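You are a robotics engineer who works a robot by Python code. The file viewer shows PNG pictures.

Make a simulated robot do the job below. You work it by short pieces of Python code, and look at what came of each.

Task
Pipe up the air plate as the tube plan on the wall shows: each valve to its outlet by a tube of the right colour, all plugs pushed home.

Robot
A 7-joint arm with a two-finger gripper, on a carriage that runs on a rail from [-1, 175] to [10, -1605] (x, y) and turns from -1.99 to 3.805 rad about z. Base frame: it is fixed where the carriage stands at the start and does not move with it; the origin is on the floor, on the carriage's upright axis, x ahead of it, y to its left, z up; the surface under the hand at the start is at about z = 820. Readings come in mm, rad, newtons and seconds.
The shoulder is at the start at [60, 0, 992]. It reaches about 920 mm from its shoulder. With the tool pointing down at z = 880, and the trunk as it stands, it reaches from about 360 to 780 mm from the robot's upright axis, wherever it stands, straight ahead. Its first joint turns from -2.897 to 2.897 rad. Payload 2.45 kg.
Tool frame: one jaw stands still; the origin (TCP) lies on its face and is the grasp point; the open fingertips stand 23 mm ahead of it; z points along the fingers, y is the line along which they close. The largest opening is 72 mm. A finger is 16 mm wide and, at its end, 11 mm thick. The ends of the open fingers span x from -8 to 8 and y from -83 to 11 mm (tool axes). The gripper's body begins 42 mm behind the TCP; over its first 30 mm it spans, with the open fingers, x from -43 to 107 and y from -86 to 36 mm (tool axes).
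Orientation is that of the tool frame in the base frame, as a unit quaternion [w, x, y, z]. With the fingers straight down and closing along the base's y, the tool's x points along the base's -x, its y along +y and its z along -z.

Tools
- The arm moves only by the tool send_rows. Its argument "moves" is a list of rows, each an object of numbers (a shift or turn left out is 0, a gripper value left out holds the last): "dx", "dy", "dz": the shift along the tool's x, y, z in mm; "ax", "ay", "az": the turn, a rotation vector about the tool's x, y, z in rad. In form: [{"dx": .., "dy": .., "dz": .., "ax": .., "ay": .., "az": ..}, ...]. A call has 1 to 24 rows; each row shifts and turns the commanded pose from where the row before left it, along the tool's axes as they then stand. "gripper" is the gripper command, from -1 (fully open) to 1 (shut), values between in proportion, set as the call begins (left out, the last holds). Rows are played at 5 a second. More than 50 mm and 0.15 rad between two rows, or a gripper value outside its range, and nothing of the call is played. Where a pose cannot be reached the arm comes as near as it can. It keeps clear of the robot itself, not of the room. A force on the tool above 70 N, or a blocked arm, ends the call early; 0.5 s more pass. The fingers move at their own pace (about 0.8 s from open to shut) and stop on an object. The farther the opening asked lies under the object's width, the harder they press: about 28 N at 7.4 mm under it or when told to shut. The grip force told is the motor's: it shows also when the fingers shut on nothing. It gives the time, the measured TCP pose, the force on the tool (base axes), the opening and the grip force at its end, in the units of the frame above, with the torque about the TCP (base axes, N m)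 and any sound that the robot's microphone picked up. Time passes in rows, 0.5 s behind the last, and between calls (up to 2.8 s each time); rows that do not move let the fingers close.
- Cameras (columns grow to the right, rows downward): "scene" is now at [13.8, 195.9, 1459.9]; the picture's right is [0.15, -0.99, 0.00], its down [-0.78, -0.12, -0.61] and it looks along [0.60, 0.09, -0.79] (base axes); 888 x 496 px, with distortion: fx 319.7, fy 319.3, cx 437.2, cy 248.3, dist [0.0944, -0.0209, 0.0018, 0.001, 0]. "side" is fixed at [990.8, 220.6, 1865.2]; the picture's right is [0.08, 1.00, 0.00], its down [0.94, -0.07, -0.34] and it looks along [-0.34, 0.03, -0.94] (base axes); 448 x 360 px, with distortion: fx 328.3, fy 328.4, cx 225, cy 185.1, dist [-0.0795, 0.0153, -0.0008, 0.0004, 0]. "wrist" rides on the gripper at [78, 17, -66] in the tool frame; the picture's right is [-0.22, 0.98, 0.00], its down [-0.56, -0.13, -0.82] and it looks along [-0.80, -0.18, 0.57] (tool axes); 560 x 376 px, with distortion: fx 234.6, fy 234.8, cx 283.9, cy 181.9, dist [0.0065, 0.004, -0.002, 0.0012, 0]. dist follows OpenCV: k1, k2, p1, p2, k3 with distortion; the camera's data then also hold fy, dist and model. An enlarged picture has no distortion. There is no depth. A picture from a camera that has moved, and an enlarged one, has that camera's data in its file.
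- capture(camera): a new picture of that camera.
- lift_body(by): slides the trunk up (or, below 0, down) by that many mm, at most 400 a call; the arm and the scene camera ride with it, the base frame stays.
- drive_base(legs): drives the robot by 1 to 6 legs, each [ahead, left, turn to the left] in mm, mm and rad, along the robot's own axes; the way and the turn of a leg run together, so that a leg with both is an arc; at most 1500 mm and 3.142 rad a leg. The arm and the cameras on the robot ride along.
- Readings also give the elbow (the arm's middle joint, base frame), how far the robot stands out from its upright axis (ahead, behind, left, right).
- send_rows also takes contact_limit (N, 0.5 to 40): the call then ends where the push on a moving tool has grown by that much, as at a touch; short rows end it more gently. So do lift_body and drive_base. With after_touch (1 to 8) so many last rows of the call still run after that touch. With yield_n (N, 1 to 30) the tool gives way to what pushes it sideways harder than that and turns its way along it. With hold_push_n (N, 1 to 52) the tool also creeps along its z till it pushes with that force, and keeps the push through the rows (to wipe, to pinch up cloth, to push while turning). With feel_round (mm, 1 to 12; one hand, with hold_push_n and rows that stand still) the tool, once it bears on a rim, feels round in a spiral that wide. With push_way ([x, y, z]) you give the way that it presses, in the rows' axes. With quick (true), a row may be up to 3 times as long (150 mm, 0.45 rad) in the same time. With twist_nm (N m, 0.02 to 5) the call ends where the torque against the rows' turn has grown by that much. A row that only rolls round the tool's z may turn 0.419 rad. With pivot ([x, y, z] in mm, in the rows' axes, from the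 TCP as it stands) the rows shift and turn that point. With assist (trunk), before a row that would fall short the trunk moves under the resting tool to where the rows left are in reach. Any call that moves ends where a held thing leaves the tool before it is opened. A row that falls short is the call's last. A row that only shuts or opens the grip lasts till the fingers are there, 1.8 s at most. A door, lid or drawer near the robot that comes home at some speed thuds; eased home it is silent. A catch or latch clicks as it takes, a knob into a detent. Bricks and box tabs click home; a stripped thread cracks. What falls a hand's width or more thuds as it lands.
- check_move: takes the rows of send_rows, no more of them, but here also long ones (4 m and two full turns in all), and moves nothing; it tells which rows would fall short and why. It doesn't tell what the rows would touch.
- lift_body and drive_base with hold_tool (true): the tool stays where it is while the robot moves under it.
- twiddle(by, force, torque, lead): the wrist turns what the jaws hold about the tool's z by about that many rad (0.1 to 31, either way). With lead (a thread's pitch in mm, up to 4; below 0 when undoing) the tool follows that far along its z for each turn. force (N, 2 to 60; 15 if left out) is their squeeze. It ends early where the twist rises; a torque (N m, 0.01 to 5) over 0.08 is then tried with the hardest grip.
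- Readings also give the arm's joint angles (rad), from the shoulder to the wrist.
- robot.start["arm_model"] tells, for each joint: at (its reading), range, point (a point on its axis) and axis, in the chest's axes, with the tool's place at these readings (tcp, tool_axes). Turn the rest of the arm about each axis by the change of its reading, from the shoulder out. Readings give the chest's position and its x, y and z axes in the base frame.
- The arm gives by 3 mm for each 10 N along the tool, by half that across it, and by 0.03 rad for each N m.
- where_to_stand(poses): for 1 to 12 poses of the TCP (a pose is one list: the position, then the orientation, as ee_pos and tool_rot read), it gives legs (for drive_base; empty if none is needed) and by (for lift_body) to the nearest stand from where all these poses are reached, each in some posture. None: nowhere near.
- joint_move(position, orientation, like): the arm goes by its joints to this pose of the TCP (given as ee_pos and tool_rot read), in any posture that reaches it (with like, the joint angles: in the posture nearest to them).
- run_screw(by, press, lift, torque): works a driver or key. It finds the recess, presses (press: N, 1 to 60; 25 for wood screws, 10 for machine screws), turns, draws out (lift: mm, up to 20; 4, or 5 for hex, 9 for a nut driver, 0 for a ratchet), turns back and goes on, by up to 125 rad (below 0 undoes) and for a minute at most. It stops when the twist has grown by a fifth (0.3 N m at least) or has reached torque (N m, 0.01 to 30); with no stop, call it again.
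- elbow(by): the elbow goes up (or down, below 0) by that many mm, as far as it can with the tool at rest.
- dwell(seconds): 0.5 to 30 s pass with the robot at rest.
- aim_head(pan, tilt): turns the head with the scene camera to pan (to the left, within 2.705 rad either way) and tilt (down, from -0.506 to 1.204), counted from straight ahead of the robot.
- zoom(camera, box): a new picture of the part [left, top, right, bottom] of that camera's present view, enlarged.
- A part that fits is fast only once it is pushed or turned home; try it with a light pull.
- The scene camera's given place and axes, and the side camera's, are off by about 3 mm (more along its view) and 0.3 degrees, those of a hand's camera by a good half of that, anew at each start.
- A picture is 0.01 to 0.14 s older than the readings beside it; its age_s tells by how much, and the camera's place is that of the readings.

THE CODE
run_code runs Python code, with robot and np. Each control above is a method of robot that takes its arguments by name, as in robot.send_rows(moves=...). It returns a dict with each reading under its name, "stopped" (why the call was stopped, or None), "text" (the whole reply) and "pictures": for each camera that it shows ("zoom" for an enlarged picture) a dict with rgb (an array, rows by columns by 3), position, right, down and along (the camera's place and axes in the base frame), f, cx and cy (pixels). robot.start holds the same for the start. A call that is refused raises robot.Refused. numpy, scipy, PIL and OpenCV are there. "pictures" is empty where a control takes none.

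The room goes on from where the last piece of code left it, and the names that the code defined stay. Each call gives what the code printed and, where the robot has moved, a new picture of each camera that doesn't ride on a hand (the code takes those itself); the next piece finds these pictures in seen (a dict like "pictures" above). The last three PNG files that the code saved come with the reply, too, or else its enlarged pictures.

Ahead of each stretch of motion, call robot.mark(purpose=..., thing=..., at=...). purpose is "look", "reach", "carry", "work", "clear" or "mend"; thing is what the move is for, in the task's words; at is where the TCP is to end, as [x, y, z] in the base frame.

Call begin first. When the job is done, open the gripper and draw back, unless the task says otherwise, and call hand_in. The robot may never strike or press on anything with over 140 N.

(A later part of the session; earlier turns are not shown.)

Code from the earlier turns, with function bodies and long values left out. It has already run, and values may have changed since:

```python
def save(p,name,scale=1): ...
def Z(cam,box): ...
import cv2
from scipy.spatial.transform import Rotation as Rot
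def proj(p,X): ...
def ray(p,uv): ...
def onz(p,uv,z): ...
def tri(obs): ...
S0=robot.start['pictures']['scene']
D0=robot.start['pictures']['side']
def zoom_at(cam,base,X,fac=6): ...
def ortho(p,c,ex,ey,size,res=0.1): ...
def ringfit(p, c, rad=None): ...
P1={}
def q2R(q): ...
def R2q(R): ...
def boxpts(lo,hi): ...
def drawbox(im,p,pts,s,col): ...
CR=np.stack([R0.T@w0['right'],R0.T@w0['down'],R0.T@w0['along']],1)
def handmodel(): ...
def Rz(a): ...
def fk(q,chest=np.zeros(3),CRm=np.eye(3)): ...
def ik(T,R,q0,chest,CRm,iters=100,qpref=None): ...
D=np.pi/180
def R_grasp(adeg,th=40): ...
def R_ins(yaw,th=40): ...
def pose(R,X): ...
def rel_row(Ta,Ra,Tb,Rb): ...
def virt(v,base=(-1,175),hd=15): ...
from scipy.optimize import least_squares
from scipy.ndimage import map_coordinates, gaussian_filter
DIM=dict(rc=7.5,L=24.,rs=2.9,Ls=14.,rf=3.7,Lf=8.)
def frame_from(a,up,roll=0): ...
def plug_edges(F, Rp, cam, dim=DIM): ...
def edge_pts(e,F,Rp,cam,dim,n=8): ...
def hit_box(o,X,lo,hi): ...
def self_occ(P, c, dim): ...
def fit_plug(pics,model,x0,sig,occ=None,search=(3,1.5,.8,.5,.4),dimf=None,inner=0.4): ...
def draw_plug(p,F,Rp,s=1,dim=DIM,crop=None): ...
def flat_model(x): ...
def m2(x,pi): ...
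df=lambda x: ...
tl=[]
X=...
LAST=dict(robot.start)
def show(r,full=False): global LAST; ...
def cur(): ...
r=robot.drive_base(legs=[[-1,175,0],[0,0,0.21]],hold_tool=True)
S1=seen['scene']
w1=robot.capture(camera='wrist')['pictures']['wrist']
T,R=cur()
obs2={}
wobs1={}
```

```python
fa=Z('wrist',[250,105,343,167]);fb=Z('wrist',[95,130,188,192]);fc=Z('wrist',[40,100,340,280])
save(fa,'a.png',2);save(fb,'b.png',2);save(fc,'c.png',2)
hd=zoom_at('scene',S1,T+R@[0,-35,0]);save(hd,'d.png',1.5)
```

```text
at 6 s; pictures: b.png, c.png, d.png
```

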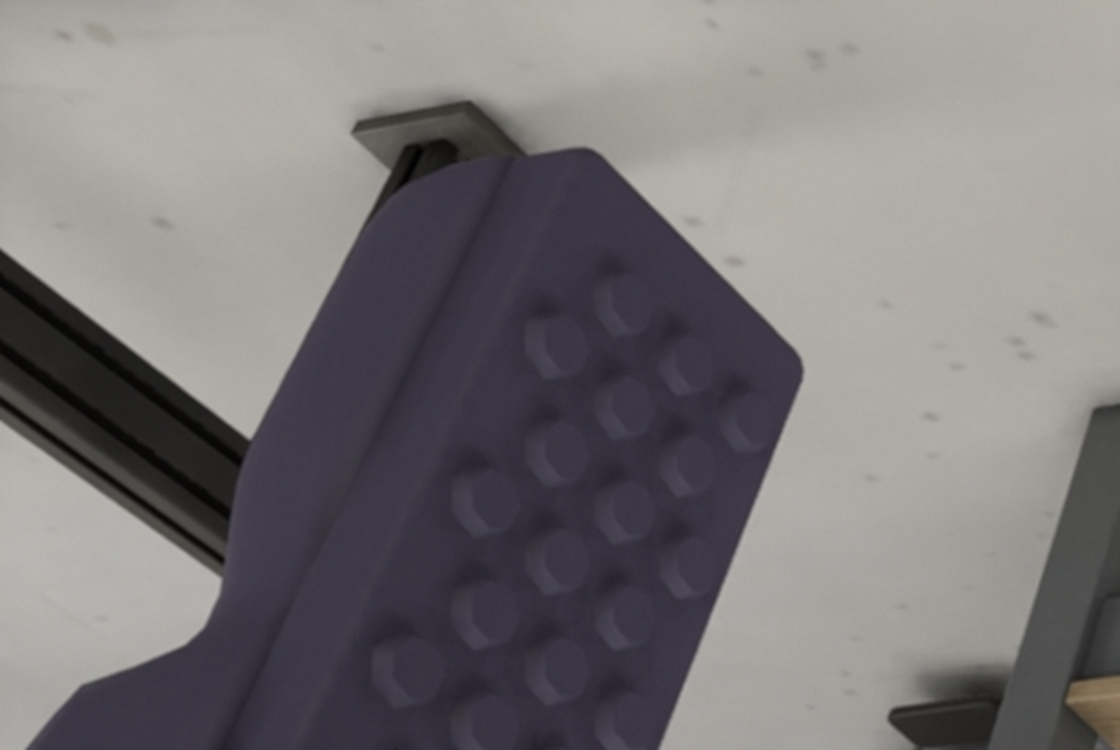

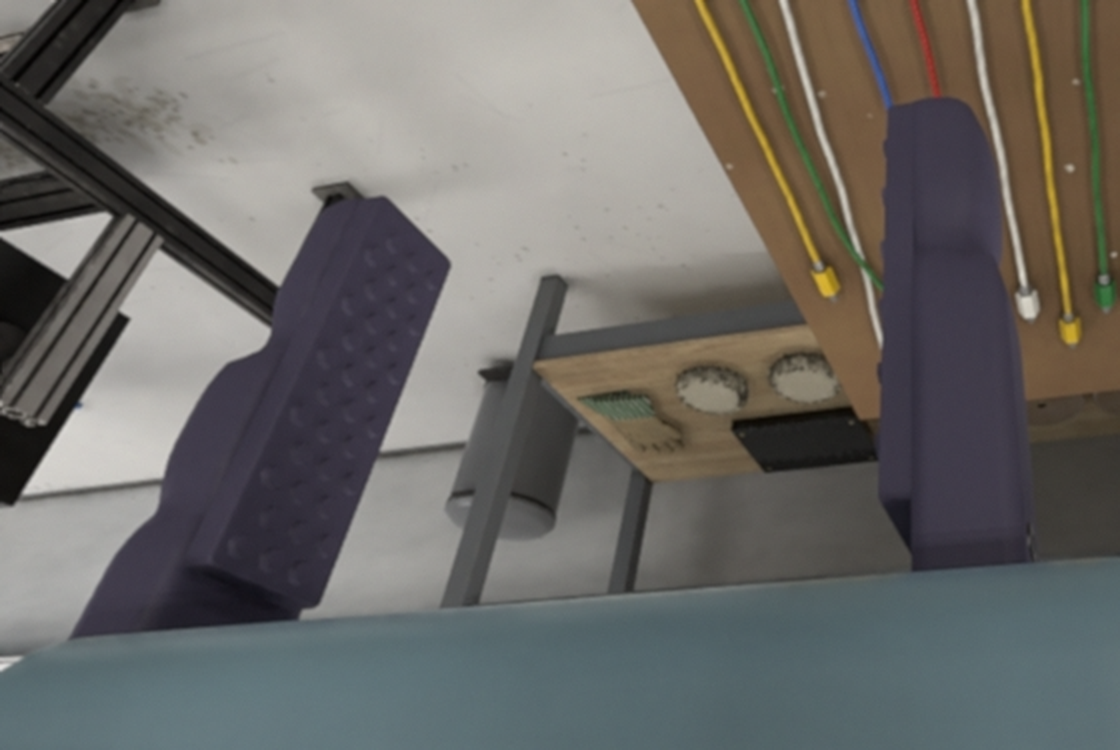

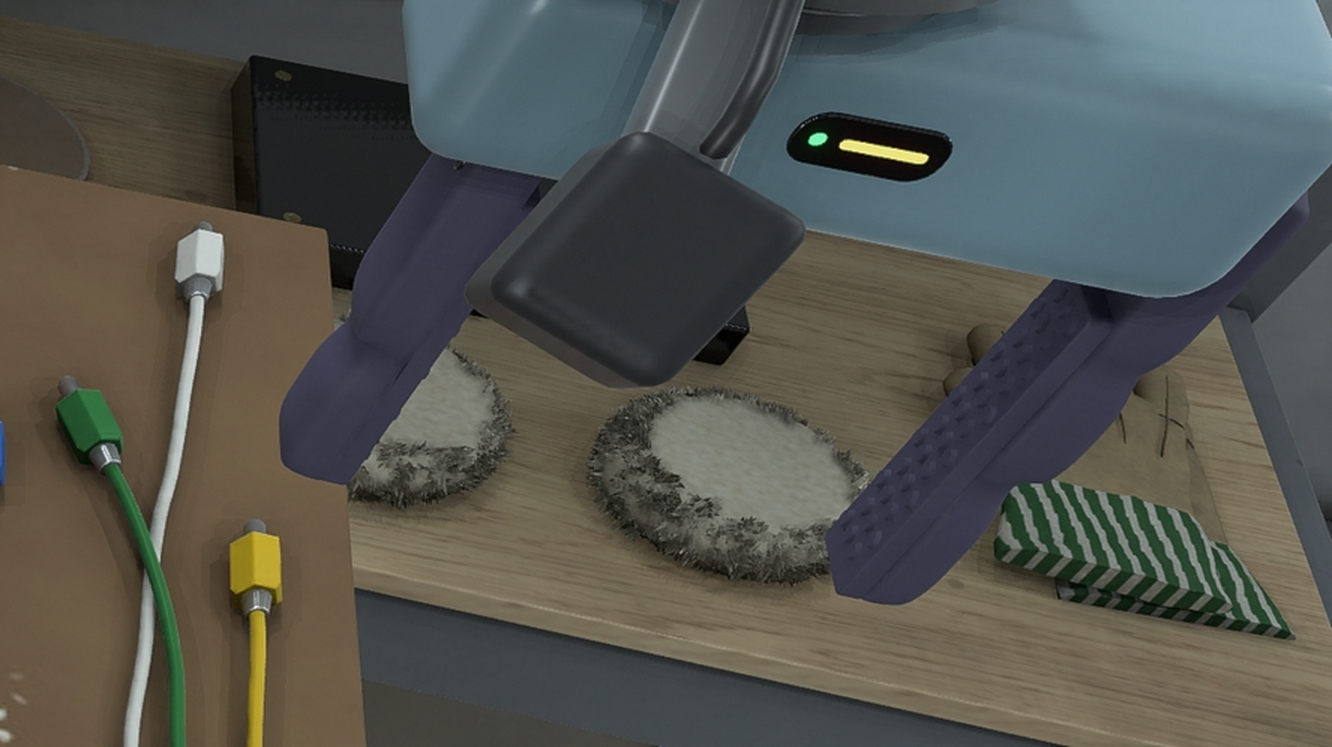

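```python
T,R=cur()
CR1=np.stack([R.T@w1['right'],R.T@w1['down'],R.T@w1['along']],1)
print(Rot.from_matrix(CR1@CR.T).as_rotvec())
CRn=Rot.from_matrix(np.stack([CR,CR1])).mean().as_matrix()
HE=dict(c=np.array([78,17,-66.]),R=CRn.copy())
def toolcam(p,T=np.zeros(3),R=np.eye(3),he=None):
    he=he or HE;q=dict(p);M=R@he['R'];q['position']=T+R@he['c'];q['right'],q['down'],q['along']=M.T;return q
s2=lambda u,s:(np.array(u)+.5)/s-.5
FO=[(fb,s2((590,143),2),[8,-72,23]),(fb,s2((807,368),2),[-8,-72,23]),(fc,s2((889,106),2),[8,0,23])]
for p,u,X in FO:
    q=toolcam(p);o,d=ray(q,u);X=np.array(X,float);e=o+d*((X-o)@d)-X
    print(X,'miss',e.round(2),'in cam',(CRn.T@e).round(2))
def onplane(p,u,n,c):
    o,d=ray(p,u);n=np.array(n,float);return o+d*(c-o@n)/(d@n)
for u in [(222,570),(320,605)]: print(onplane(toolcam(fc),s2(u,2),[0,1,0],-72-2.2).round(1))
for u in [(590,143),(807,368)]: print(onplane(toolcam(fb),s2(u,2),[0,1,0],-72-2.2).round(1))
save(fa,'a.png',2)
```

```text
[-0.00023039 -0.00143776 -0.00022832]
[  8. -72.  23.] miss [-0.2  -1.39 -1.61] in cam [-1.31  1.6  -0.51]
[ -8. -72.  23.] miss [ 0.43 -1.85 -1.49] in cam [-1.9   1.21 -0.87]
[ 8.  0. 23.] miss [-0.92 -1.55 -1.07] in cam [-1.31  1.59  0.4 ]
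[  5.7 -74.2 -31.8]
[ -7.8 -74.2 -31.1]
[  7.2 -74.2  22.2]
[ -7.9 -74.2  21.8]
at 6 s; pictures: a.png
```

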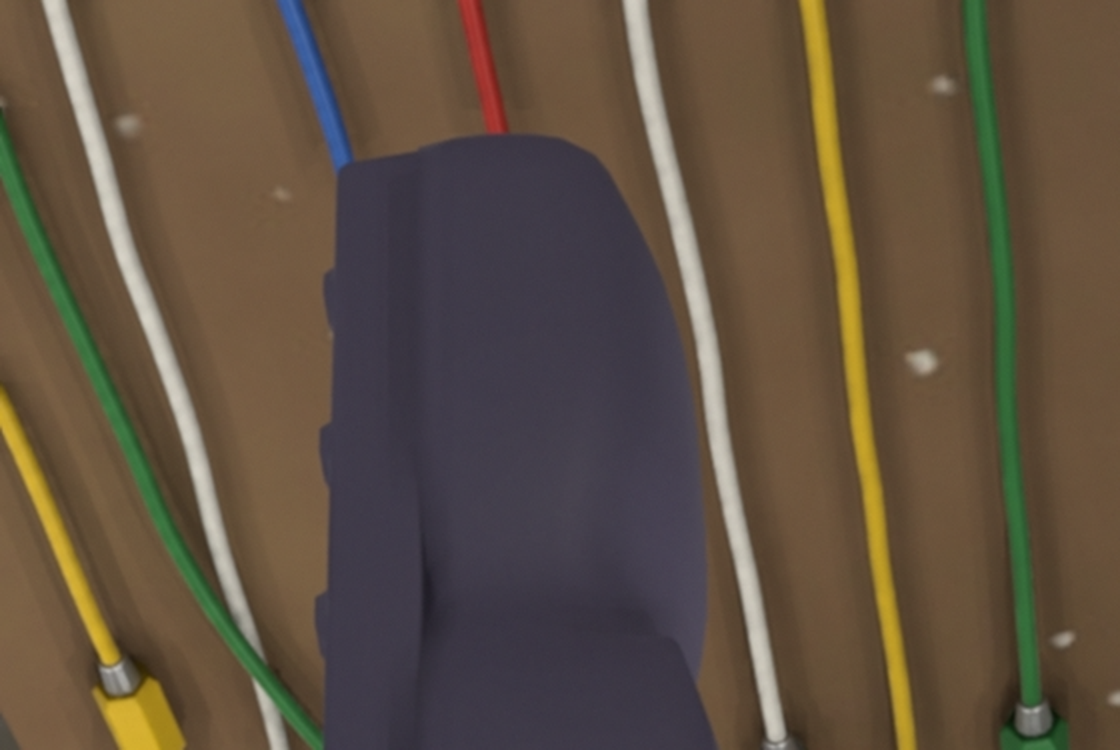

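```python
from scipy.interpolate import PchipInterpolator, CubicSpline
from scipy.spatial.transform import RotationSpline, Slerp
HE['c']=np.array([78.3,18.6,-64.9])
ZT=822.0
def surf(lo,hi,st=8):
    ax=[np.linspace(a,b,max(2,int((b-a)/st)+1)) for a,b in zip(lo,hi)]
    g=np.stack(np.meshgrid(*ax,indexing='ij'),-1).reshape(-1,3)
    return g[((g==np.array(lo))|(g==np.array(hi))).any(1)]
def handpts(op=21):
    cyl=lambda r,zs:np.array([[r*np.cos(t),r*np.sin(t),z] for z in zs for t in np.arange(0,6.28,.3)])
    return {'fing':np.vstack([surf([-8,0,-42],[8,11,23],5),surf([-8,-op-11,-42],[8,-op,23],5)]),
     'body':np.vstack([surf([-18,-77,-78],[18,28,-42]),surf([-43,-15,-80],[-18,15,-43]),cyl(39,[-84,-95,-105,-125,-145]),cyl(55,[-160,-180,-210])]),
     'cam':np.array([78,17,-66.])+surf([-13,-13,-25],[13,13,0],6)@CRn.T}
HP=handpts()
OBST={'table':([306,3,700],[1046,590,ZT]),'plate':([386,314,700],[960,567,829]),'manif':([488,475,700],[865,529,872.5]),'coils':([505,529,700],[847,560,866]),'wall':([-500,586,0],[1500,900,2500]),'switch':([195,568,1140],[300,900,1250])}
for c in 'byrgw':
    m=(P1[c+'A']+P1[c+'B'])/2;OBST[c+'blk']=([m[0]-40,m[1]-33,700],[m[0]+40,m[1]+16,857.3])
FILLED=[]
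def boxd(P,lo,hi):
    d=np.maximum(np.array(lo)-P,P-np.array(hi));return np.linalg.norm(np.maximum(d,0),axis=1)+np.minimum(d.max(1),0)
def clearance(poses,skip=()):
    ob=dict(OBST)
    best={}
    for T,R in poses:
        for hk,hp in HP.items():
            P=T+hp@R.T
            for k,(lo,hi) in ob.items():
                d=boxd(P,lo,hi).min()
                if d<best.get(hk,(1e9,))[0]: best[hk]=(round(float(d),1),k)
            for k in FILLED:
                if k in skip: continue
                c=P1[k];r=np.hypot(P[:,0]-c[0],P[:,1]-c[1]);h=P[:,2]-c[2]
                d=min(np.hypot(np.maximum(r-7.5,0),np.maximum(h-24,0)).min(),np.hypot(np.maximum(r-3.5,0),np.maximum(h-45,0)).min())
                if d<best.get(hk+'_p',(1e9,))[0]: best[hk+'_p']=(round(float(d),1),k)
    return best
def plan(wps,start=None,ref=np.zeros(3),vmax=40,wmax=0.125,ease=2.5,nmin=2):
    T,R=start or cur();wps=[(T,R)]+list(wps)
    X=np.array([np.asarray(t,float)+r@ref for t,r in wps]);Rs=Rot.from_matrix(np.array([r for t,r in wps]))
    seg=np.maximum(np.linalg.norm(np.diff(X,axis=0),axis=1)/vmax,(Rs[1:]*Rs[:-1].inv()).magnitude()/wmax)+1e-6
    u=np.r_[0,np.cumsum(seg)];fX=PchipInterpolator(u,X)
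    qs=Rs.as_quat()
    for i in range(1,len(qs)):
        if qs[i]@qs[i-1]<0: qs[i]*=-1
    fq=PchipInterpolator(u,qs);fR=(lambda v:Rot.from_quat(fq(v))) if len(wps)>2 else Slerp(u,Rs)
    uu=np.linspace(0,u[-1],400);RR=fR(uu);TT=fX(uu)-RR.apply(ref)
    ds=np.maximum(np.linalg.norm(np.diff(TT,axis=0),axis=1)/vmax,(RR[1:]*RR[:-1].inv()).magnitude()/wmax)+1e-9
    s=np.r_[0,np.cumsum(ds)];n=max(nmin,int(np.ceil(s[-1]+ease)))
    tt=(np.arange(n)+.5);v=np.minimum(1,np.minimum(tt,n-tt)/max(ease,.01));sv=np.cumsum(v)/v.sum()*s[-1]
    un=np.interp(sv,s,uu);RR=fR(un);TT=fX(un)-RR.apply(ref)
    return [(T,R)]+[(t,r) for t,r in zip(TT,RR.as_matrix())]
def rows_of(path): return [rel_row(*path[i],*path[i+1]) for i in range(len(path)-1)]
def check(path,skip=()):
    rows=rows_of(path)
    if len(rows)>24: 
        k=int(np.ceil(len(rows)/24));rr=rows_of(path[::k]+([path[-1]] if (len(path)-1)%k else []))[:24]
    else: rr=rows
    print('rows',len(rows),'clear',clearance(path,skip),'|',robot.check_move(moves=rr)['text'])
CMD=None
def run(path,grip=None,extra=(),**kw):
    global CMD
    rows=rows_of(path)+list(extra);nc=int(np.ceil(len(rows)/24));per=int(np.ceil(len(rows)/nc))
    for i in range(nc):
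        a=dict(moves=rows[i*per:(i+1)*per],**kw)
        if grip is not None: a['gripper']=float(grip)
        r=robot.send_rows(**a);show(r)
        if r['stopped']: break
    CMD=path[-1];T,R=cur()
    print('   err',(T-CMD[0]).round(1),(Rot.from_matrix(R@CMD[1].T).as_rotvec()/D).round(2))
    return r
gop=lambda mm:1-mm/36
APEX=np.array([-8,0,23.])
def grasp_pose(F,adeg,th=40,back=14.5,below=4.5,gap=1.8):
    R=R_grasp(adeg,th);a=np.array([np.cos(adeg*D),np.sin(adeg*D),0])
    return np.array(F)-a*back-[0,0,below]+R[:,1]*(7.5+gap)-R@APEX,R,a
def mark(p,t,at): robot.mark(purpose=p,thing=t,at=[round(float(v),1) for v in at])
TH=50
Tg,Rg,a=grasp_pose([407,172.5,828.5],180,TH)
Tp=Tg-a*18+[0,0,30]
path=plan([(Tp,Rg)]);check(path);print(Tg,Tp)
mark('reach','white tube, near plug',Tg)
r=run(path,grip=gop(20.5))
w=robot.capture(camera='wrist')['pictures']['wrist'];save(w,'a.png',2)
```

```text
rows 10 clear {'fing': (32.0, 'table'), 'body': (60.1, 'table'), 'cam': (150.2, 'table')} | every row is in reach
[430.15575948 181.8        846.76132307] [448.15575948 181.8        876.76132307]
clock 8.5 | pos [446.5, 182.6, 876.2] | force [0.4, -0.3, 0.7] | torque [0.0, 0.0, -0.01] | width 20.1 | force 0.0 | joint angles [0.262, 0.735, 0.073, 1.843, -0.478, 1.504, -0.394] | elbow [358.2, 170.7, 1269.4] | chest position [-0.4, 172.7, 992.1]
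    None ["joints allow a turn about the tool's z of: [5.585, -3.142]"]
   err [-1.7  0.8 -0.6] [-0.11  0.13  0.04]
at 9 s; pictures: scene, side, a.png
```

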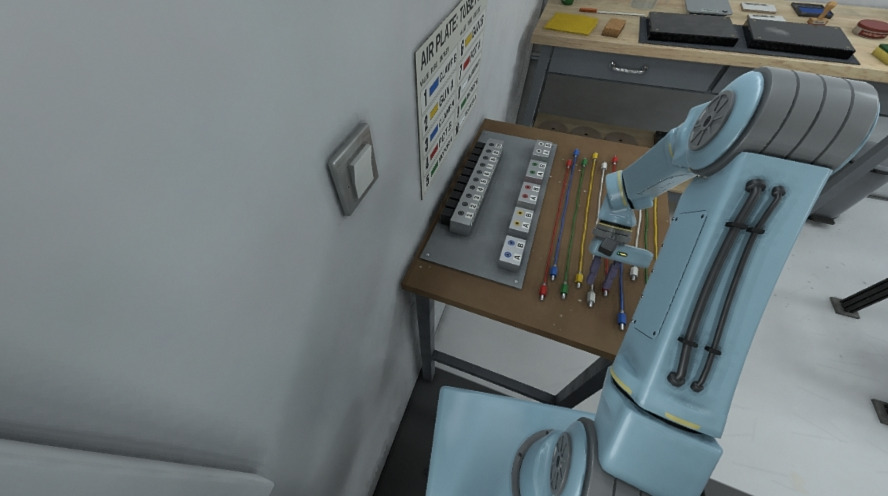

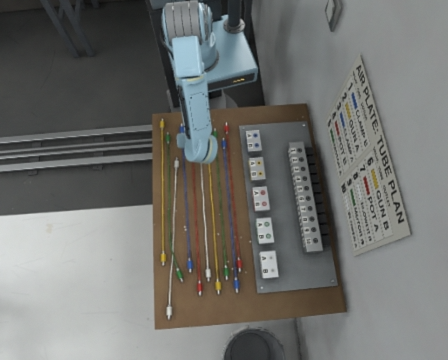

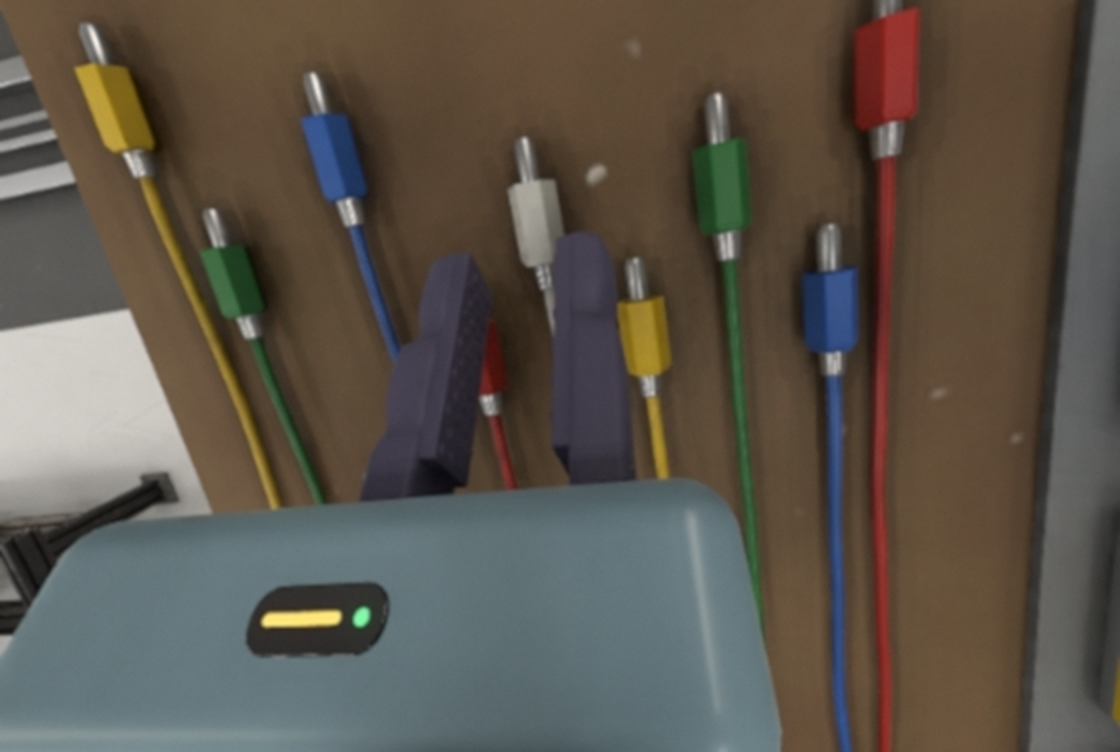

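```python
T,R=cur()
def wzoom(X,T,R,fac=6):
    base=toolcam(w1,T,R);p=zoom_at('wrist',base,X,fac);return toolcam(p,T,R)
def fing_occ(T,R,op):
    def f(cam,X):
        o=R.T@(cam-T);P=(X-T)@R
        return hit_box(o,P,[-9,-.8,-45],[9,13,24])|hit_box(o,P,[-9,-op-13,-45],[9,-op+.8,24])
    return f
wb=toolcam(w,T,R)
cands={'w5':(533,181),'g3':(720,143),'b7':(327,117),'b2':(830,270),'y10':(103,67),'g9':(224,247),'y4':(641,299)}
tl=[];fits={}
for k,u in cands.items():
    X=onz(wb,s2(u,2),835);X[2]=828.5
    pz=wzoom(X+[10,0,0],T,R)
    df=lambda x:dict(DIM,rc=x[4],L=x[5],rs=2.9)
    x,q=fit_plug([pz],lambda x,pi:flat_model(x),[*X,np.pi,7.5,24],[5,5,.01,.2,1,2],dimf=df,occ=fing_occ(T,R,20),search=(2,1.5,.8,.5,.4));print(k,x.round(2),q);fits[k]=(pz,x)
    tl.append(draw_plug(pz,*flat_model(x),s=1,dim=df(x),crop=200))
tl.append(tl[0]*0)
save(np.vstack([np.hstack(tl[:4]),np.hstack(tl[4:])]),'a.png')
```

```text
w5 [409.19 172.43 828.5    3.13   7.97  23.24] (0.056, 57)
g3 [408.94 226.32 828.5    3.14   7.24  23.4 ] (0.03, 74)
b7 [379.78 112.76 828.5    3.11   8.12  17.43] (0.075, 53)
b2 [447.89 253.77 828.5    3.15   7.34  22.96] (0.017, 95)
y10 [353.09  46.4  828.5    3.15   5.39  27.65] (0.026, 26)
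g9 [410.2   66.54 828.5    3.15   5.54  23.07] (0.026, 53)
y4 [448.09 199.16 828.5    3.15   7.32  22.76] (0.017, 79)
at 9 s; pictures: a.png
```

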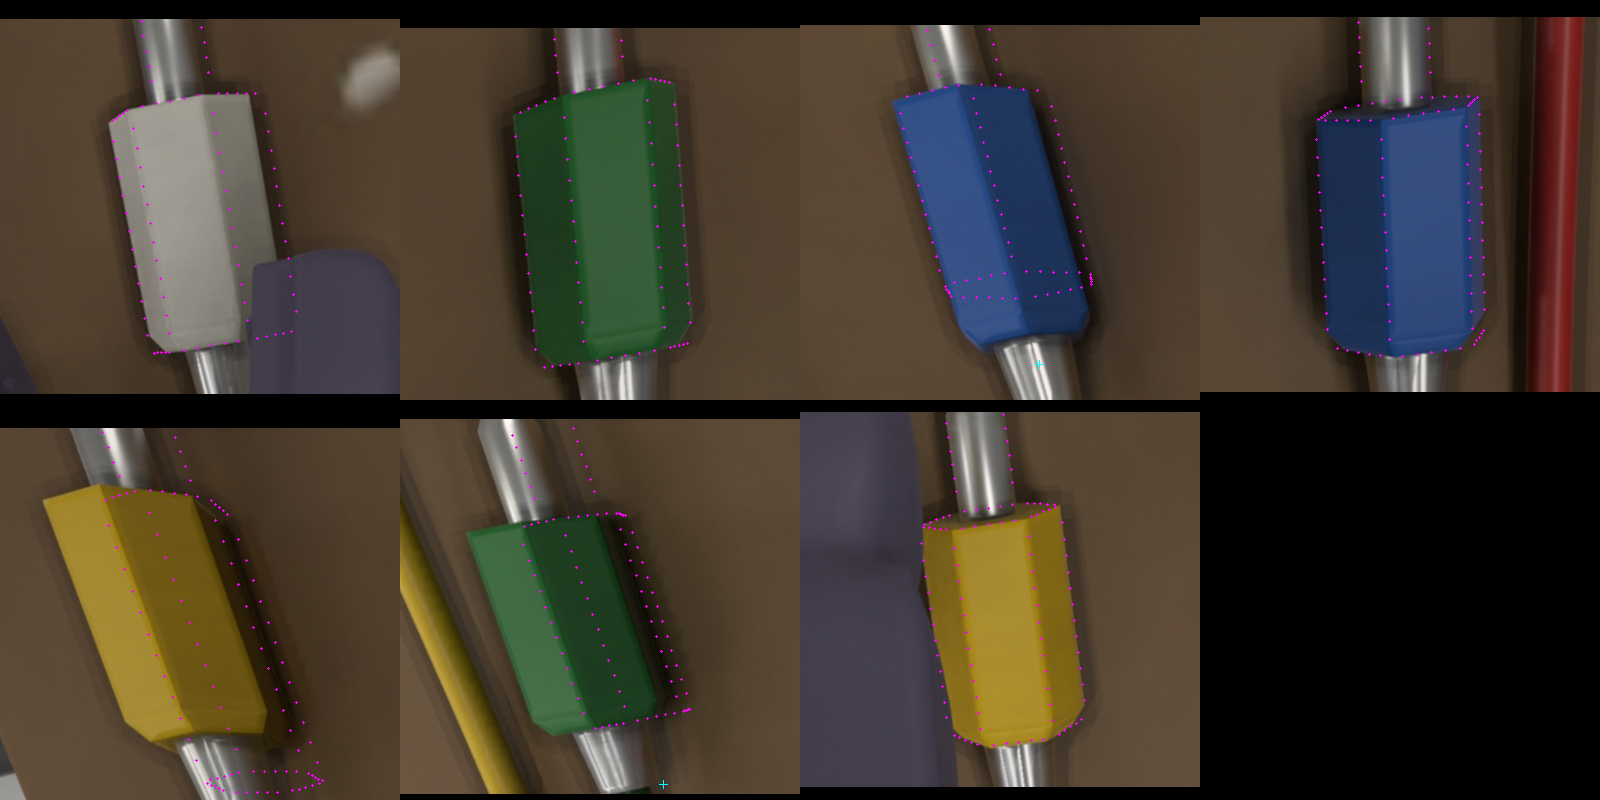

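```python
DIM=dict(rc=7.5,L=24.,rs=2.9,Ls=14.,rf=3.7,Lf=8.,cz=1.8,cr=1.4)
HA=(np.arange(6)*60+30)*D
def verts(dim):
    u=np.stack([np.cos(HA),np.sin(HA)],1)
    return np.vstack([np.c_[u*r,np.full(6,z)] for r,z in [(dim['rc'],0),(dim['rc'],-dim['L']+dim['cz']),(dim['rc']-dim['cr'],-dim['L'])]])
FACES=[list(range(6)),list(range(12,18))]+[[o+i,o+(i+1)%6,o+6+(i+1)%6,o+6+i] for o in (0,6) for i in range(6)]
EF={}
for fi,f in enumerate(FACES):
    for i in range(len(f)): EF.setdefault(tuple(sorted((f[i],f[(i+1)%len(f)]))),[]).append(fi)
def samples(F,Rp,cam,dim):
    V=verts(dim);c=Rp.T@(cam-F);vis=[]
    for f in FACES:
        n=np.cross(V[f[1]]-V[f[0]],V[f[2]]-V[f[0]]);n*=np.sign(n@(V[f].mean(0)-[0,0,-12]));vis.append(n@(c-V[f[0]])>0)
    S=[]
    for (i,j),(f,g) in EF.items():
        if not(vis[f] or vis[g]): continue
        sil=vis[f]!=vis[g];long=(i<6<=j)
        if i>=6 and (not sil or (i<12<=j)): continue
        for t in (np.linspace(.06,.9,14) if long else np.linspace(.15,.85,6)): S.append((i,j,t,0 if sil else 1))
    for sg in (1,-1):
        for t in np.linspace(2.5,dim['Ls']-4.5,8): S.append((sg,0,t,2))
    return np.array(S)
def spts(S,F,Rp,cam,dim):
    V=verts(dim);i=S[:,0].astype(int);j=S[:,1].astype(int);t=S[:,2:3];st=S[:,3]==2
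    P=V[i]+t*(V[j]-V[i]);Tn=V[j]-V[i]
    c=Rp.T@(cam-F);n2=np.array([-c[1],c[0]]);n2/=np.linalg.norm(n2)
    P[st]=np.c_[S[st,0:1]*dim['rs']*n2,S[st,2]];Tn[st]=[0,0,1]
    return F+P@Rp.T,(Tn/np.linalg.norm(Tn,axis=1)[:,None])@Rp.T,P
def self_occ(P,c,dim):
    d=c-P;d/=np.linalg.norm(d,axis=1)[:,None];S=P[:,None]+np.arange(1,45,1.)[None,:,None]*d[:,None]
    r=np.hypot(S[...,0],S[...,1]);z=S[...,2];body=np.hypot(P[:,0],P[:,1])>4.5
    o1=(((z>0)&(z<dim['Ls'])&(r<dim['rs']+.6))|((z<-dim['L'])&(r<dim['rf']+.6))).any(1)
    o2=((z<0.5)&(z>-dim['L'])&(r<dim['rc']+.3)).any(1)
    return np.where(body,o1,o2)
def feats(p,sg=1.0):
    a=np.log(np.stack([gaussian_filter(p['rgb'][...,c].astype(float),sg) for c in range(3)],-1)+10)
    return np.stack([a[...,0]-a[...,1],a[...,2]-a[...,1],a.mean(-1)],-1)
def samp(ft,Q): return np.stack([map_coordinates(ft[...,c],[Q[...,1],Q[...,0]],order=1,mode='nearest') for c in range(3)],-1)
WF=np.array([[1,1,.22],[.3,.3,1],[1,1,.22]])
def fit_plug(pics,model,x0,sig,occ=None,search=(1.5,.8,.5,.4),dimf=None,inner=0.5,grid=None):
    x=np.array(x0,float);x0=np.array(x0,float);sig=np.array(sig,float);fts=[feats(p) for p in pics]
    gd=lambda x:dimf(x) if dimf else DIM
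    def geom(x,pi):
        p=pics[pi];F,Rp=model(x);cam=p['position'];dim=gd(x);S=samples(F,Rp,cam,dim);X,t,P=spts(S,F,Rp,cam,dim)
        uv=proj(p,X);tv=proj(p,X+t)-uv;tv/=np.linalg.norm(tv,axis=1)[:,None];H,W=p['rgb'].shape[:2]
        ok=~self_occ(P,Rp.T@(cam-F),dim)&(uv[:,0]>5)&(uv[:,0]<W-5)&(uv[:,1]>5)&(uv[:,1]<H-5)
        if occ: ok&=~occ(cam,X)
        return S,uv,tv,np.stack([-tv[:,1],tv[:,0]],1),ok,p['f']/((F-cam)@p['along'])
    if grid:
        import itertools
        best=(-1,x)
        for dv in itertools.product(*[g for _,g in grid]):
            xx=x0.copy()
            for (i,_),v in zip(grid,dv): xx[i]+=v
            sc=0
            for pi in range(len(pics)):
                S,uv,tv,nv,ok,ppm=geom(xx,pi);h=max(.8*ppm,1.5)
                g=np.linalg.norm((samp(fts[pi],uv+h*nv)-samp(fts[pi],uv-h*nv))*WF[S[:,3].astype(int)],axis=1)
                sc+=(np.minimum(g,np.where(S[:,3]==1,.1,.3))*ok).sum()/max(ok.sum(),.6*len(ok))
            if sc>best[0]: best=(sc,xx)
        x=best[1]
    for sr in search:
        M=[]
        for pi in range(len(pics)):
            S,uv,tv,nv,ok,ppm=geom(x,pi);k=S[:,3].astype(int)
            if sr>1: ok&=k!=1
            h=max(sr*ppm,2.5)+.5;s=np.arange(-h,h+.01,.25)
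            g=sum(samp(fts[pi],uv[:,None]+s[None,:,None]*nv[:,None]+w*tv[:,None]) for w in (-.4*ppm,0,.4*ppm))/3
            gm=np.linalg.norm((g[:,6:]-g[:,:-6])*WF[k][:,None],axis=-1);ss=s[3:-3]
            j=(gm*np.exp(-.5*(ss/(1.2*h))**2)).argmax(1);gj=gm[np.arange(len(j)),j]
            ok&=(j>0)&(j<len(ss)-1)&(gj>.012)
            M.append((pi,S[ok],(uv+ss[j][:,None]*nv)[ok],nv[ok],(np.minimum(gj/.04,1)*np.array([1,inner,.6])[k])[ok],ppm))
        def res(x):
            F,Rp=model(x)
            return np.concatenate([w*((proj(pics[pi],spts(S,F,Rp,pics[pi]['position'],gd(x))[0])-m)*nv).sum(1)/ppm/.15 for pi,S,m,nv,w,ppm in M])
        c2=max(1,sr*2)
        def f(x):
            rr=res(x);return np.r_[np.sign(rr)*np.sqrt(2*c2**2*np.log1p(.5*(rr/c2)**2)),(x-x0)/sig]
        x=least_squares(f,x,x_scale=np.minimum(sig,1),max_nfev=20).x
    r=res(x);return x,(round(float(np.median(np.abs(r))*.15),3),len(r))
def draw_plug(p,F,Rp,s=1,dim=None,crop=None):
    dim=dim or DIM;im=cv2.resize(p['rgb'],None,fx=s,fy=s,interpolation=cv2.INTER_CUBIC)
    X=spts(samples(F,Rp,p['position'],dim),F,Rp,p['position'],dim)[0]
    for u in (proj(p,X)+.5)*s-.5: cv2.circle(im,(int(round(u[0])),int(round(u[1]))),1,(255,0,255),-1)
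    for zz in (dim['Ls'],-dim['L']-dim['Lf']):
        u=(proj(p,F+Rp[:,2]*zz)+.5)*s-.5;cv2.drawMarker(im,(int(round(u[0])),int(round(u[1]))),(0,255,255),cv2.MARKER_CROSS,8)
    if crop:
        u=((proj(p,F-Rp[:,2]*9)+.5)*s).astype(int);im=np.pad(im,((crop,crop),(crop,crop),(0,0)))[max(u[1],0):max(u[1],0)+2*crop,max(u[0],0):max(u[0],0)+2*crop]
    return im
tl=[];wf={}
for k,u in cands.items():
    X=onz(wb,s2(u,2),832);X[2]=825.5
    pz=wzoom(X+[9,0,0],T,R,4.5)
    df=lambda x:dict(DIM,rc=x[4],L=x[5],rs=x[6])
    x,q=fit_plug([pz],flat_model,[*X,np.pi,7.5,24,2.9],[5,5,.01,.2,1,2,.5],dimf=df,occ=fing_occ(T,R,20),grid=[(0,np.arange(-3,3.1,1)),(1,np.arange(-5,5.1,1))]);print(k,x.round(2),q);wf[k]=(pz,x)
    tl.append(draw_plug(pz,*flat_model(x),s=1,dim=df(x),crop=200))
tl.append(tl[0]*0)
save(np.vstack([np.hstack(tl[:4]),np.hstack(tl[4:])]),'a.png')
```

```text
w5 [408.64 170.92 825.5    3.16   7.65  24.04   2.69] (0.033, 97)
g3 [408.5  226.81 825.5    3.14   7.41  23.88   2.35] (0.046, 106)
b7 [378.51 109.42 825.5    3.17   7.63  23.87   2.65] (0.053, 79)
b2 [448.26 254.85 825.5    3.14   7.59  23.79   3.02] (0.014, 117)
y10 [350.81  39.23 825.5    3.13   7.45  23.68   3.05] (0.078, 95)
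g9 [409.51  59.36 825.5    3.14   7.43  23.76   3.06] (0.036, 108)
y4 [449.3  199.04 825.5    3.14   7.26  22.81   3.06] (0.039, 94)
at 9 s; pictures: a.png
```

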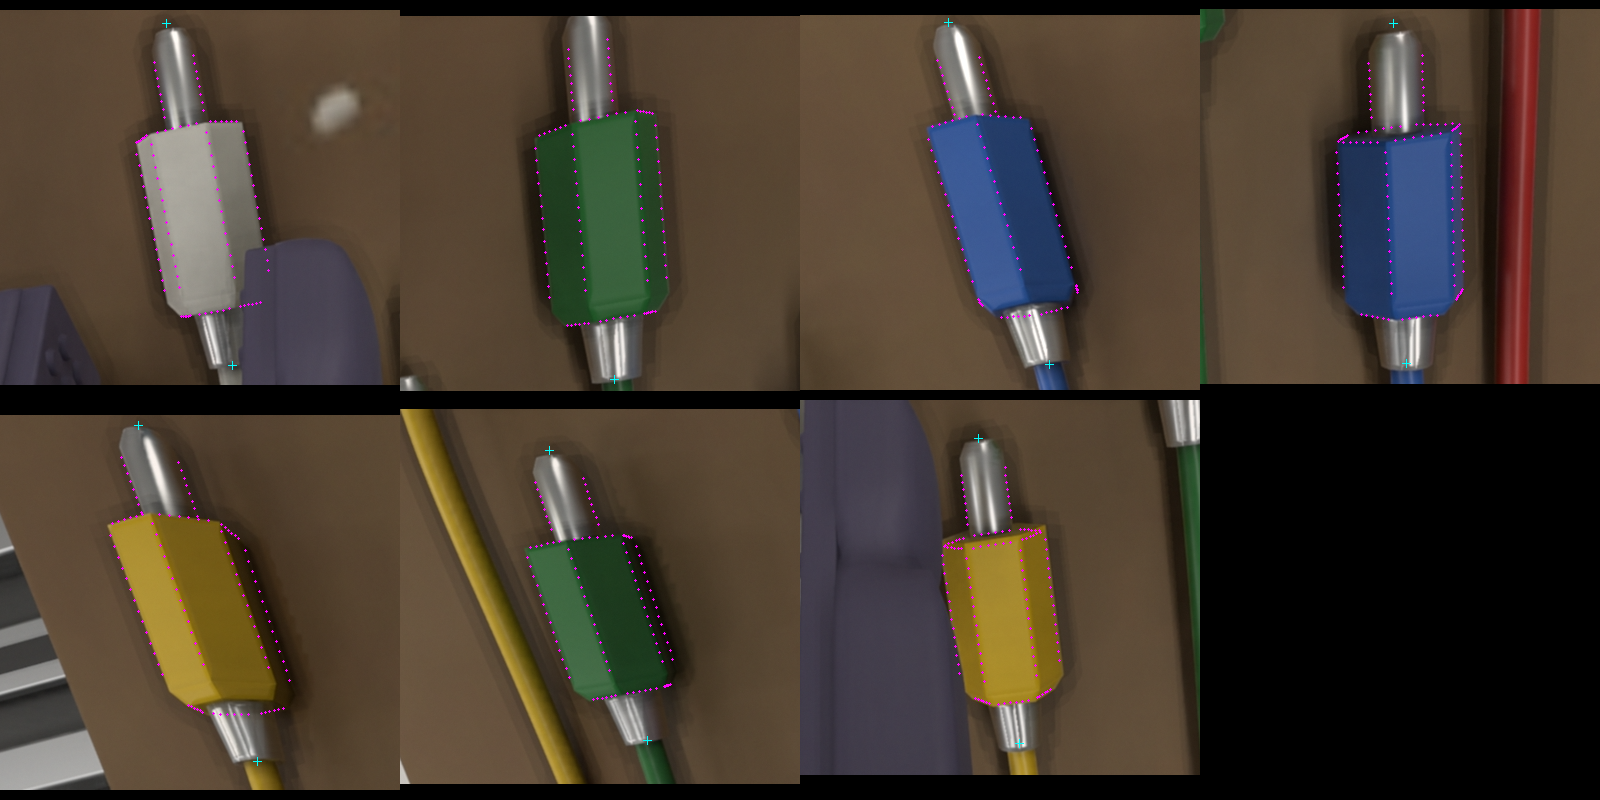

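```python
DIM.update(Ls=13.,rs=3.0,cz=1.6,cr=1.0)
fd=Z('wrist',[190,110,283,172]);save(np.clip(fd['rgb']*2.0,0,255).astype(np.uint8),'a.png',2)
save(np.clip(fb['rgb']*2.0,0,255).astype(np.uint8),'b.png',2)
for p,u in [(fb,(590,143)),(fb,(807,368))]:
    for zz in [0]:
        X=onplane(toolcam(p),s2(u,2),[0,1,0],-72.5);print(X.round(2),'->',((proj(toolcam(fd),X+[0,51.9,0])+.5)*2-.5).round(1))
sf={}
for k,(pz,x) in wf.items():
    X=np.r_[x[:2],828.5];ps=zoom_at('side',D0,X)
```

```text
[  7.55 -72.5   23.18] -> [566.8 185. ]
[ -7.5  -72.5   22.85] -> [693.6 444.1]
at 9 s; pictures: a.png, b.png
```

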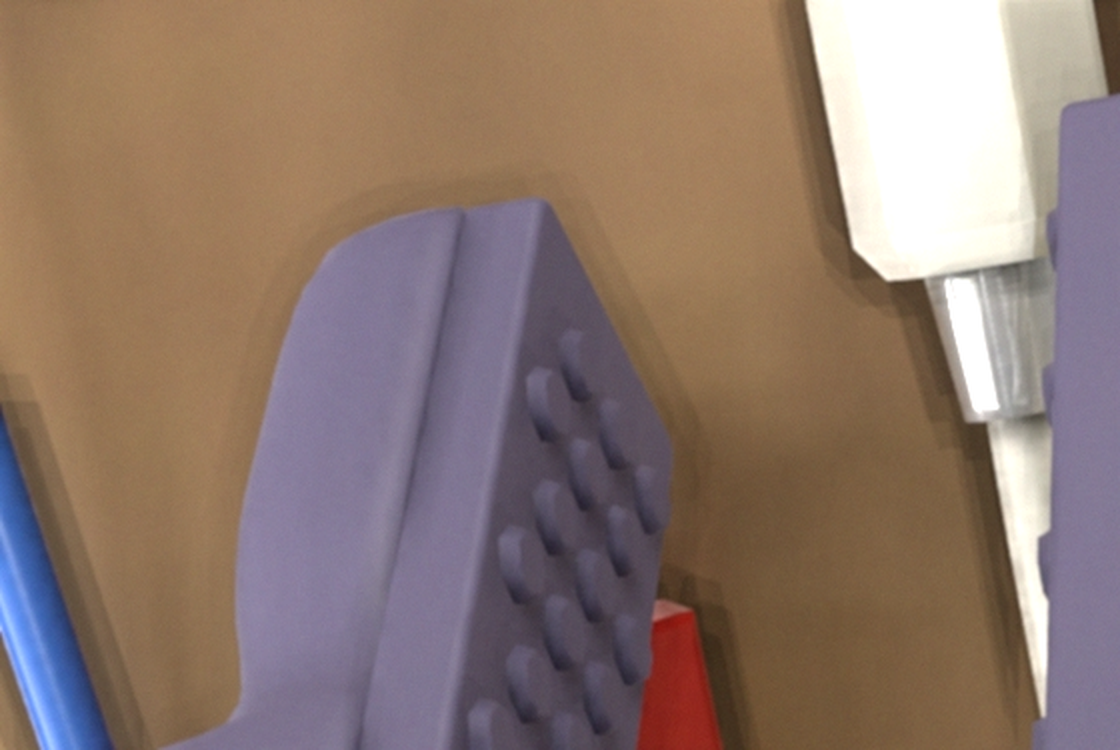

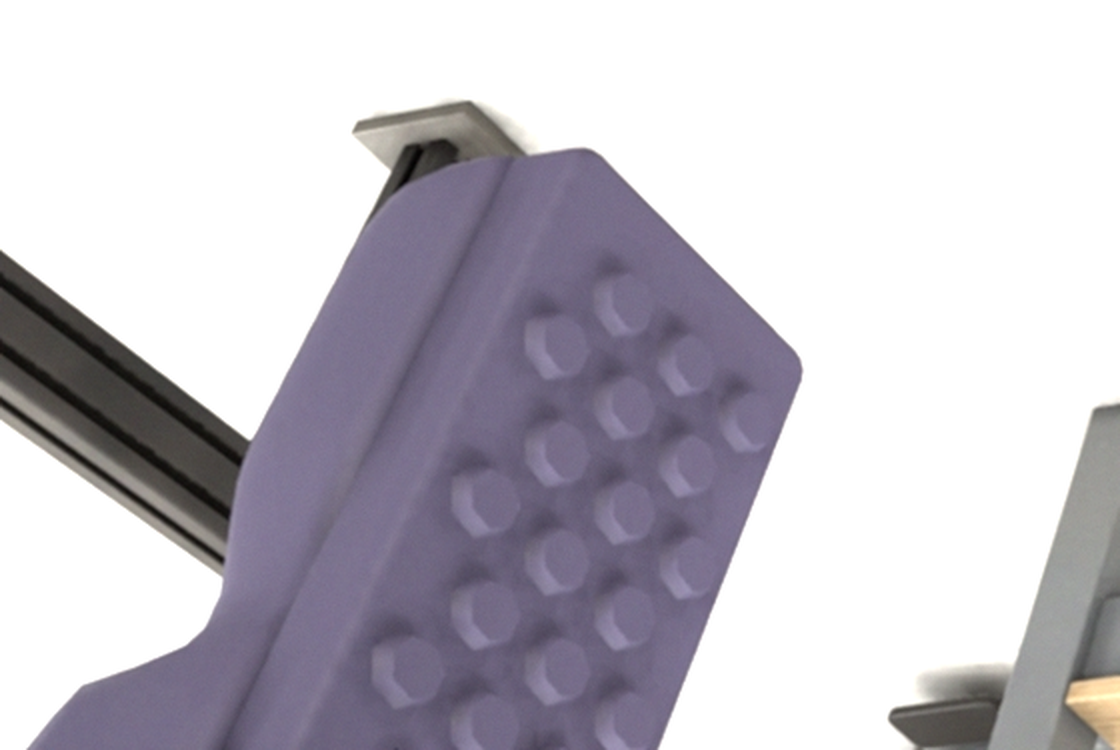

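```python
FO=[(fb,(591,145),1,'open'),(fb,(806,367),-1,'open'),(fd,(544,197),1,'mid'),(fd,(675,449),-1,'mid'),(fd,(1062,103),1,'fix')]
def rs_(v):
    he=dict(c=v[:3],R=Rot.from_rotvec(v[3:6]).as_matrix()@CRn);out=[]
    for p,u,sx,k in FO:
        y={'open':-72-v[7],'mid':-v[6]-v[7],'fix':v[7]}[k]
        out+=list((proj(toolcam(p,he=he),[sx*v[8],y,v[9]])-s2(u,2))/1.0)
    return np.r_[out,(v[:3]-[78,17,-66])/2,v[3:6]/.003,(v[6]-20.3)/.3,(v[7]-.5)/.2,(v[8]-7.7)/.3,(v[9]-22.8)/.2]
o=least_squares(rs_,[78,17,-66,0,0,0,20.3,.5,7.7,22.8]);print(o.x.round(4),o.fun.round(1))
print(np.sqrt(np.diag(np.linalg.inv(o.jac.T@o.jac))).round(4))
```

```text
[ 7.91761e+01  1.94036e+01 -6.59670e+01  1.20000e-03  1.20000e-03
 -1.80000e-03  2.05402e+01  5.98000e-01  7.60370e+00  2.27997e+01] [-0.9  0.8  1.  -0.2  0.5 -0.8 -0.5 -0.3  0.   0.5  0.6  1.2  0.   0.4
  0.4 -0.6  0.8  0.5 -0.3 -0. ]
[0.4738 0.3563 0.5243 0.0023 0.0028 0.002  0.2036 0.1433 0.0608 0.1991]
at 9 s; pictures: none, as the robot has not moved
```

```python
HE=dict(c=o.x[:3].copy(),R=Rot.from_rotvec(o.x[3:6]).as_matrix()@CRn)
ZT=820.;OBST['table']=([306,3,700],[1046,590,ZT])
T,R=cur()
for k in ['g3','b7','b2','g9','w5']:
    pz=toolcam(wf[k][0],T,R)
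    x,q=fit_plug([pz],flat_model,[*(wf[k][1][:3]+[0,.6,1]),wf[k][1][3]],[5,5,3,.2],occ=fing_occ(T,R,20));print(k,x.round(2),q)
x,q=fit_plug([pz],flat_model,[x[0],x[1],826.4,x[3]],[5,5,.2,.2],occ=fing_occ(T,R,20));print(x.round(2),q)
Tg,Rg,a=grasp_pose(x[:3],x[3]/D,TH,back=15,below=4.7)
path=plan([(Tg,Rg)],vmax=15,ease=1.5);check(path)
r=run(path,contact_limit=4)
w=robot.capture(camera='wrist')['pictures']['wrist'];T,R=cur();save(wzoom(T+R@[0,-9,20],T,R,3),'a.png',2)
```

```text
g3 [408.17 227.7  825.76   3.15] (0.047, 103)
b7 [378.83 110.93 827.92   3.17] (0.048, 77)
b2 [447.92 255.88 826.55   3.14] (0.048, 117)
g9 [409.48  58.83 825.45   3.15] (0.041, 108)
w5 [408.64 172.09 828.01   3.14] (0.037, 88)
[408.52 171.8  826.76   3.15] (0.053, 87)
rows 4 clear {'fing': (2.1, 'table'), 'body': (30.1, 'table'), 'cam': (120.2, 'table')} | every row is in reach
clock 10.4 | pos [434.3, 182.5, 843.4] | force [-0.3, -0.1, 0.8] | torque [0.02, 0.0, 0.05] | width 20.1 | force 0.0 | joint angles [0.26, 0.778, 0.068, 1.895, -0.438, 1.384, -0.347] | elbow [370.2, 170.4, 1254.1] | chest position [-0.5, 172.6, 992.1]
    None ["joints allow a turn about the tool's z of: [5.585, -3.142]"]
   err [ 2.2  1.3 -1.4] [-0.11  0.13 -0.18]
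at 10 s; pictures: scene, side, a.png
```

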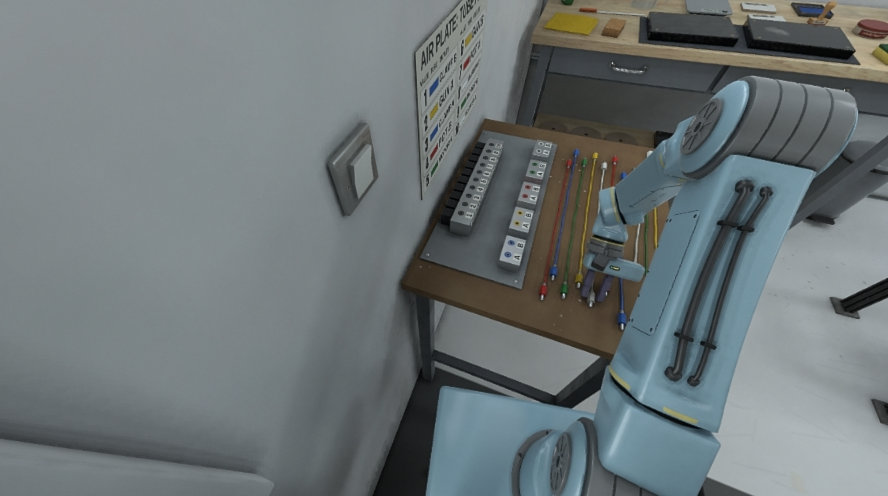

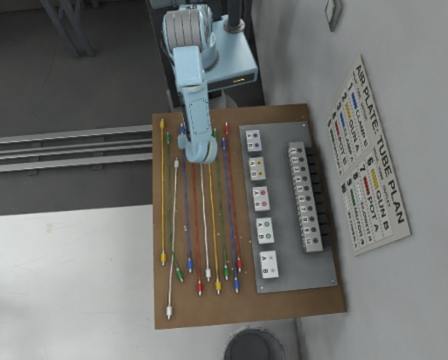

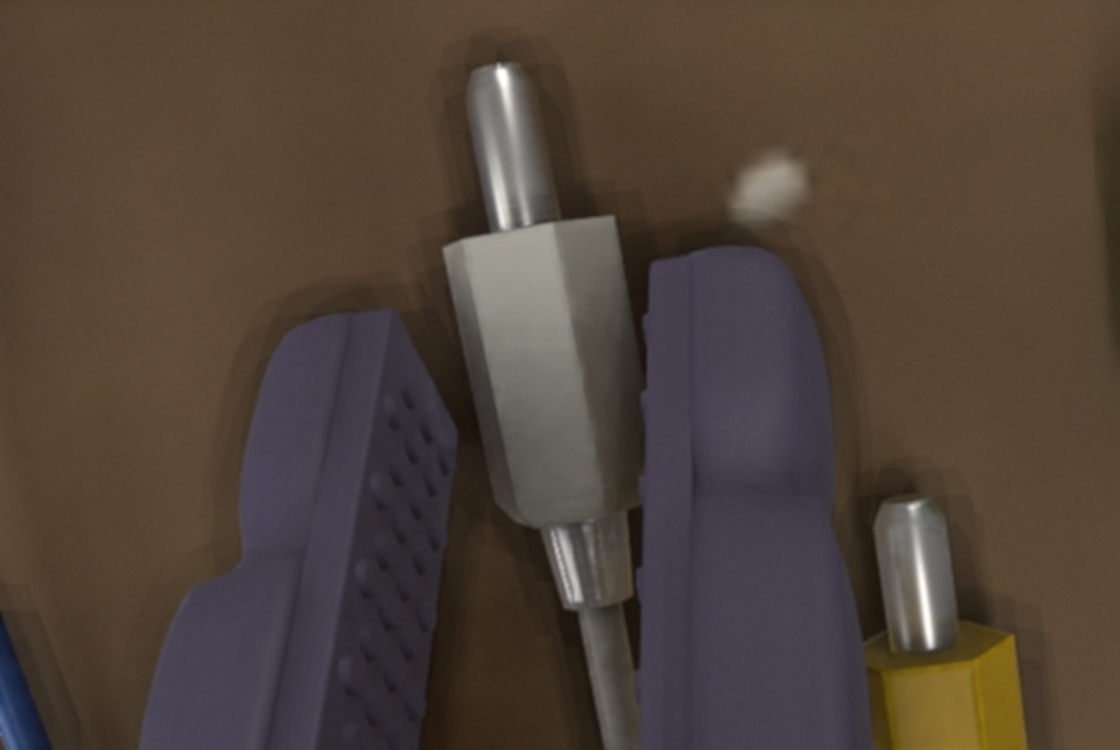

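```python
I3=np.eye(3);O3=np.zeros(3)
def hand_model(x):
    # x: F (tool frame), theta, side tilt, roll
    a=np.array([np.sin(x[3])*np.cos(x[4]),np.sin(x[4]),np.cos(x[3])*np.cos(x[4])])
    return np.array(x[:3]),frame_from(a,np.array([np.cos(x[3]),0,-np.sin(x[3])]),x[5])
def hand_desc(x):
    F,Rp=hand_model(x);a=Rp[:,2];up=np.array([np.cos(x[3]),0,-np.sin(x[3])]);d=APEX-F
    return f"back {-(d@a):.2f} below {-(d@up):.2f} y {(F-a*12)[1]:.2f} th {x[3]/D:.2f} side {x[4]/D:.2f} roll {x[5]/D:.1f}"
def hand_x(th,back,below,y):
    a=np.array([np.sin(th*D),0,np.cos(th*D)]);up=np.array([a[2],0,-a[0]])
    return np.r_[APEX+a*back+up*below+[0,y,0],th*D,0,0]
x0=hand_x(TH,15,4.7,-9.3)
pz=wzoom(hand_model(x0)[0]-hand_model(x0)[1][:,2]*8,O3,I3,3.6)
x,q=fit_plug([pz],hand_model,x0,[3,3,3,.01,.05,.02],occ=fing_occ(O3,I3,20.3),grid=[(1,np.arange(-2,2.1,1)),(2,np.arange(-3,3.1,1))]);print(hand_desc(x),q)
save(draw_plug(pz,*hand_model(x),s=2),'a.png')
print(w['position']-R@[78,17,-66],T)
```

```text
back 16.31 below 4.68 y -10.26 th 50.41 side -0.19 roll 0.7 (0.023, 87)
[431.60595164 181.22246633 842.09588511] [434.3 182.5 843.4]
at 10 s; pictures: a.png
```

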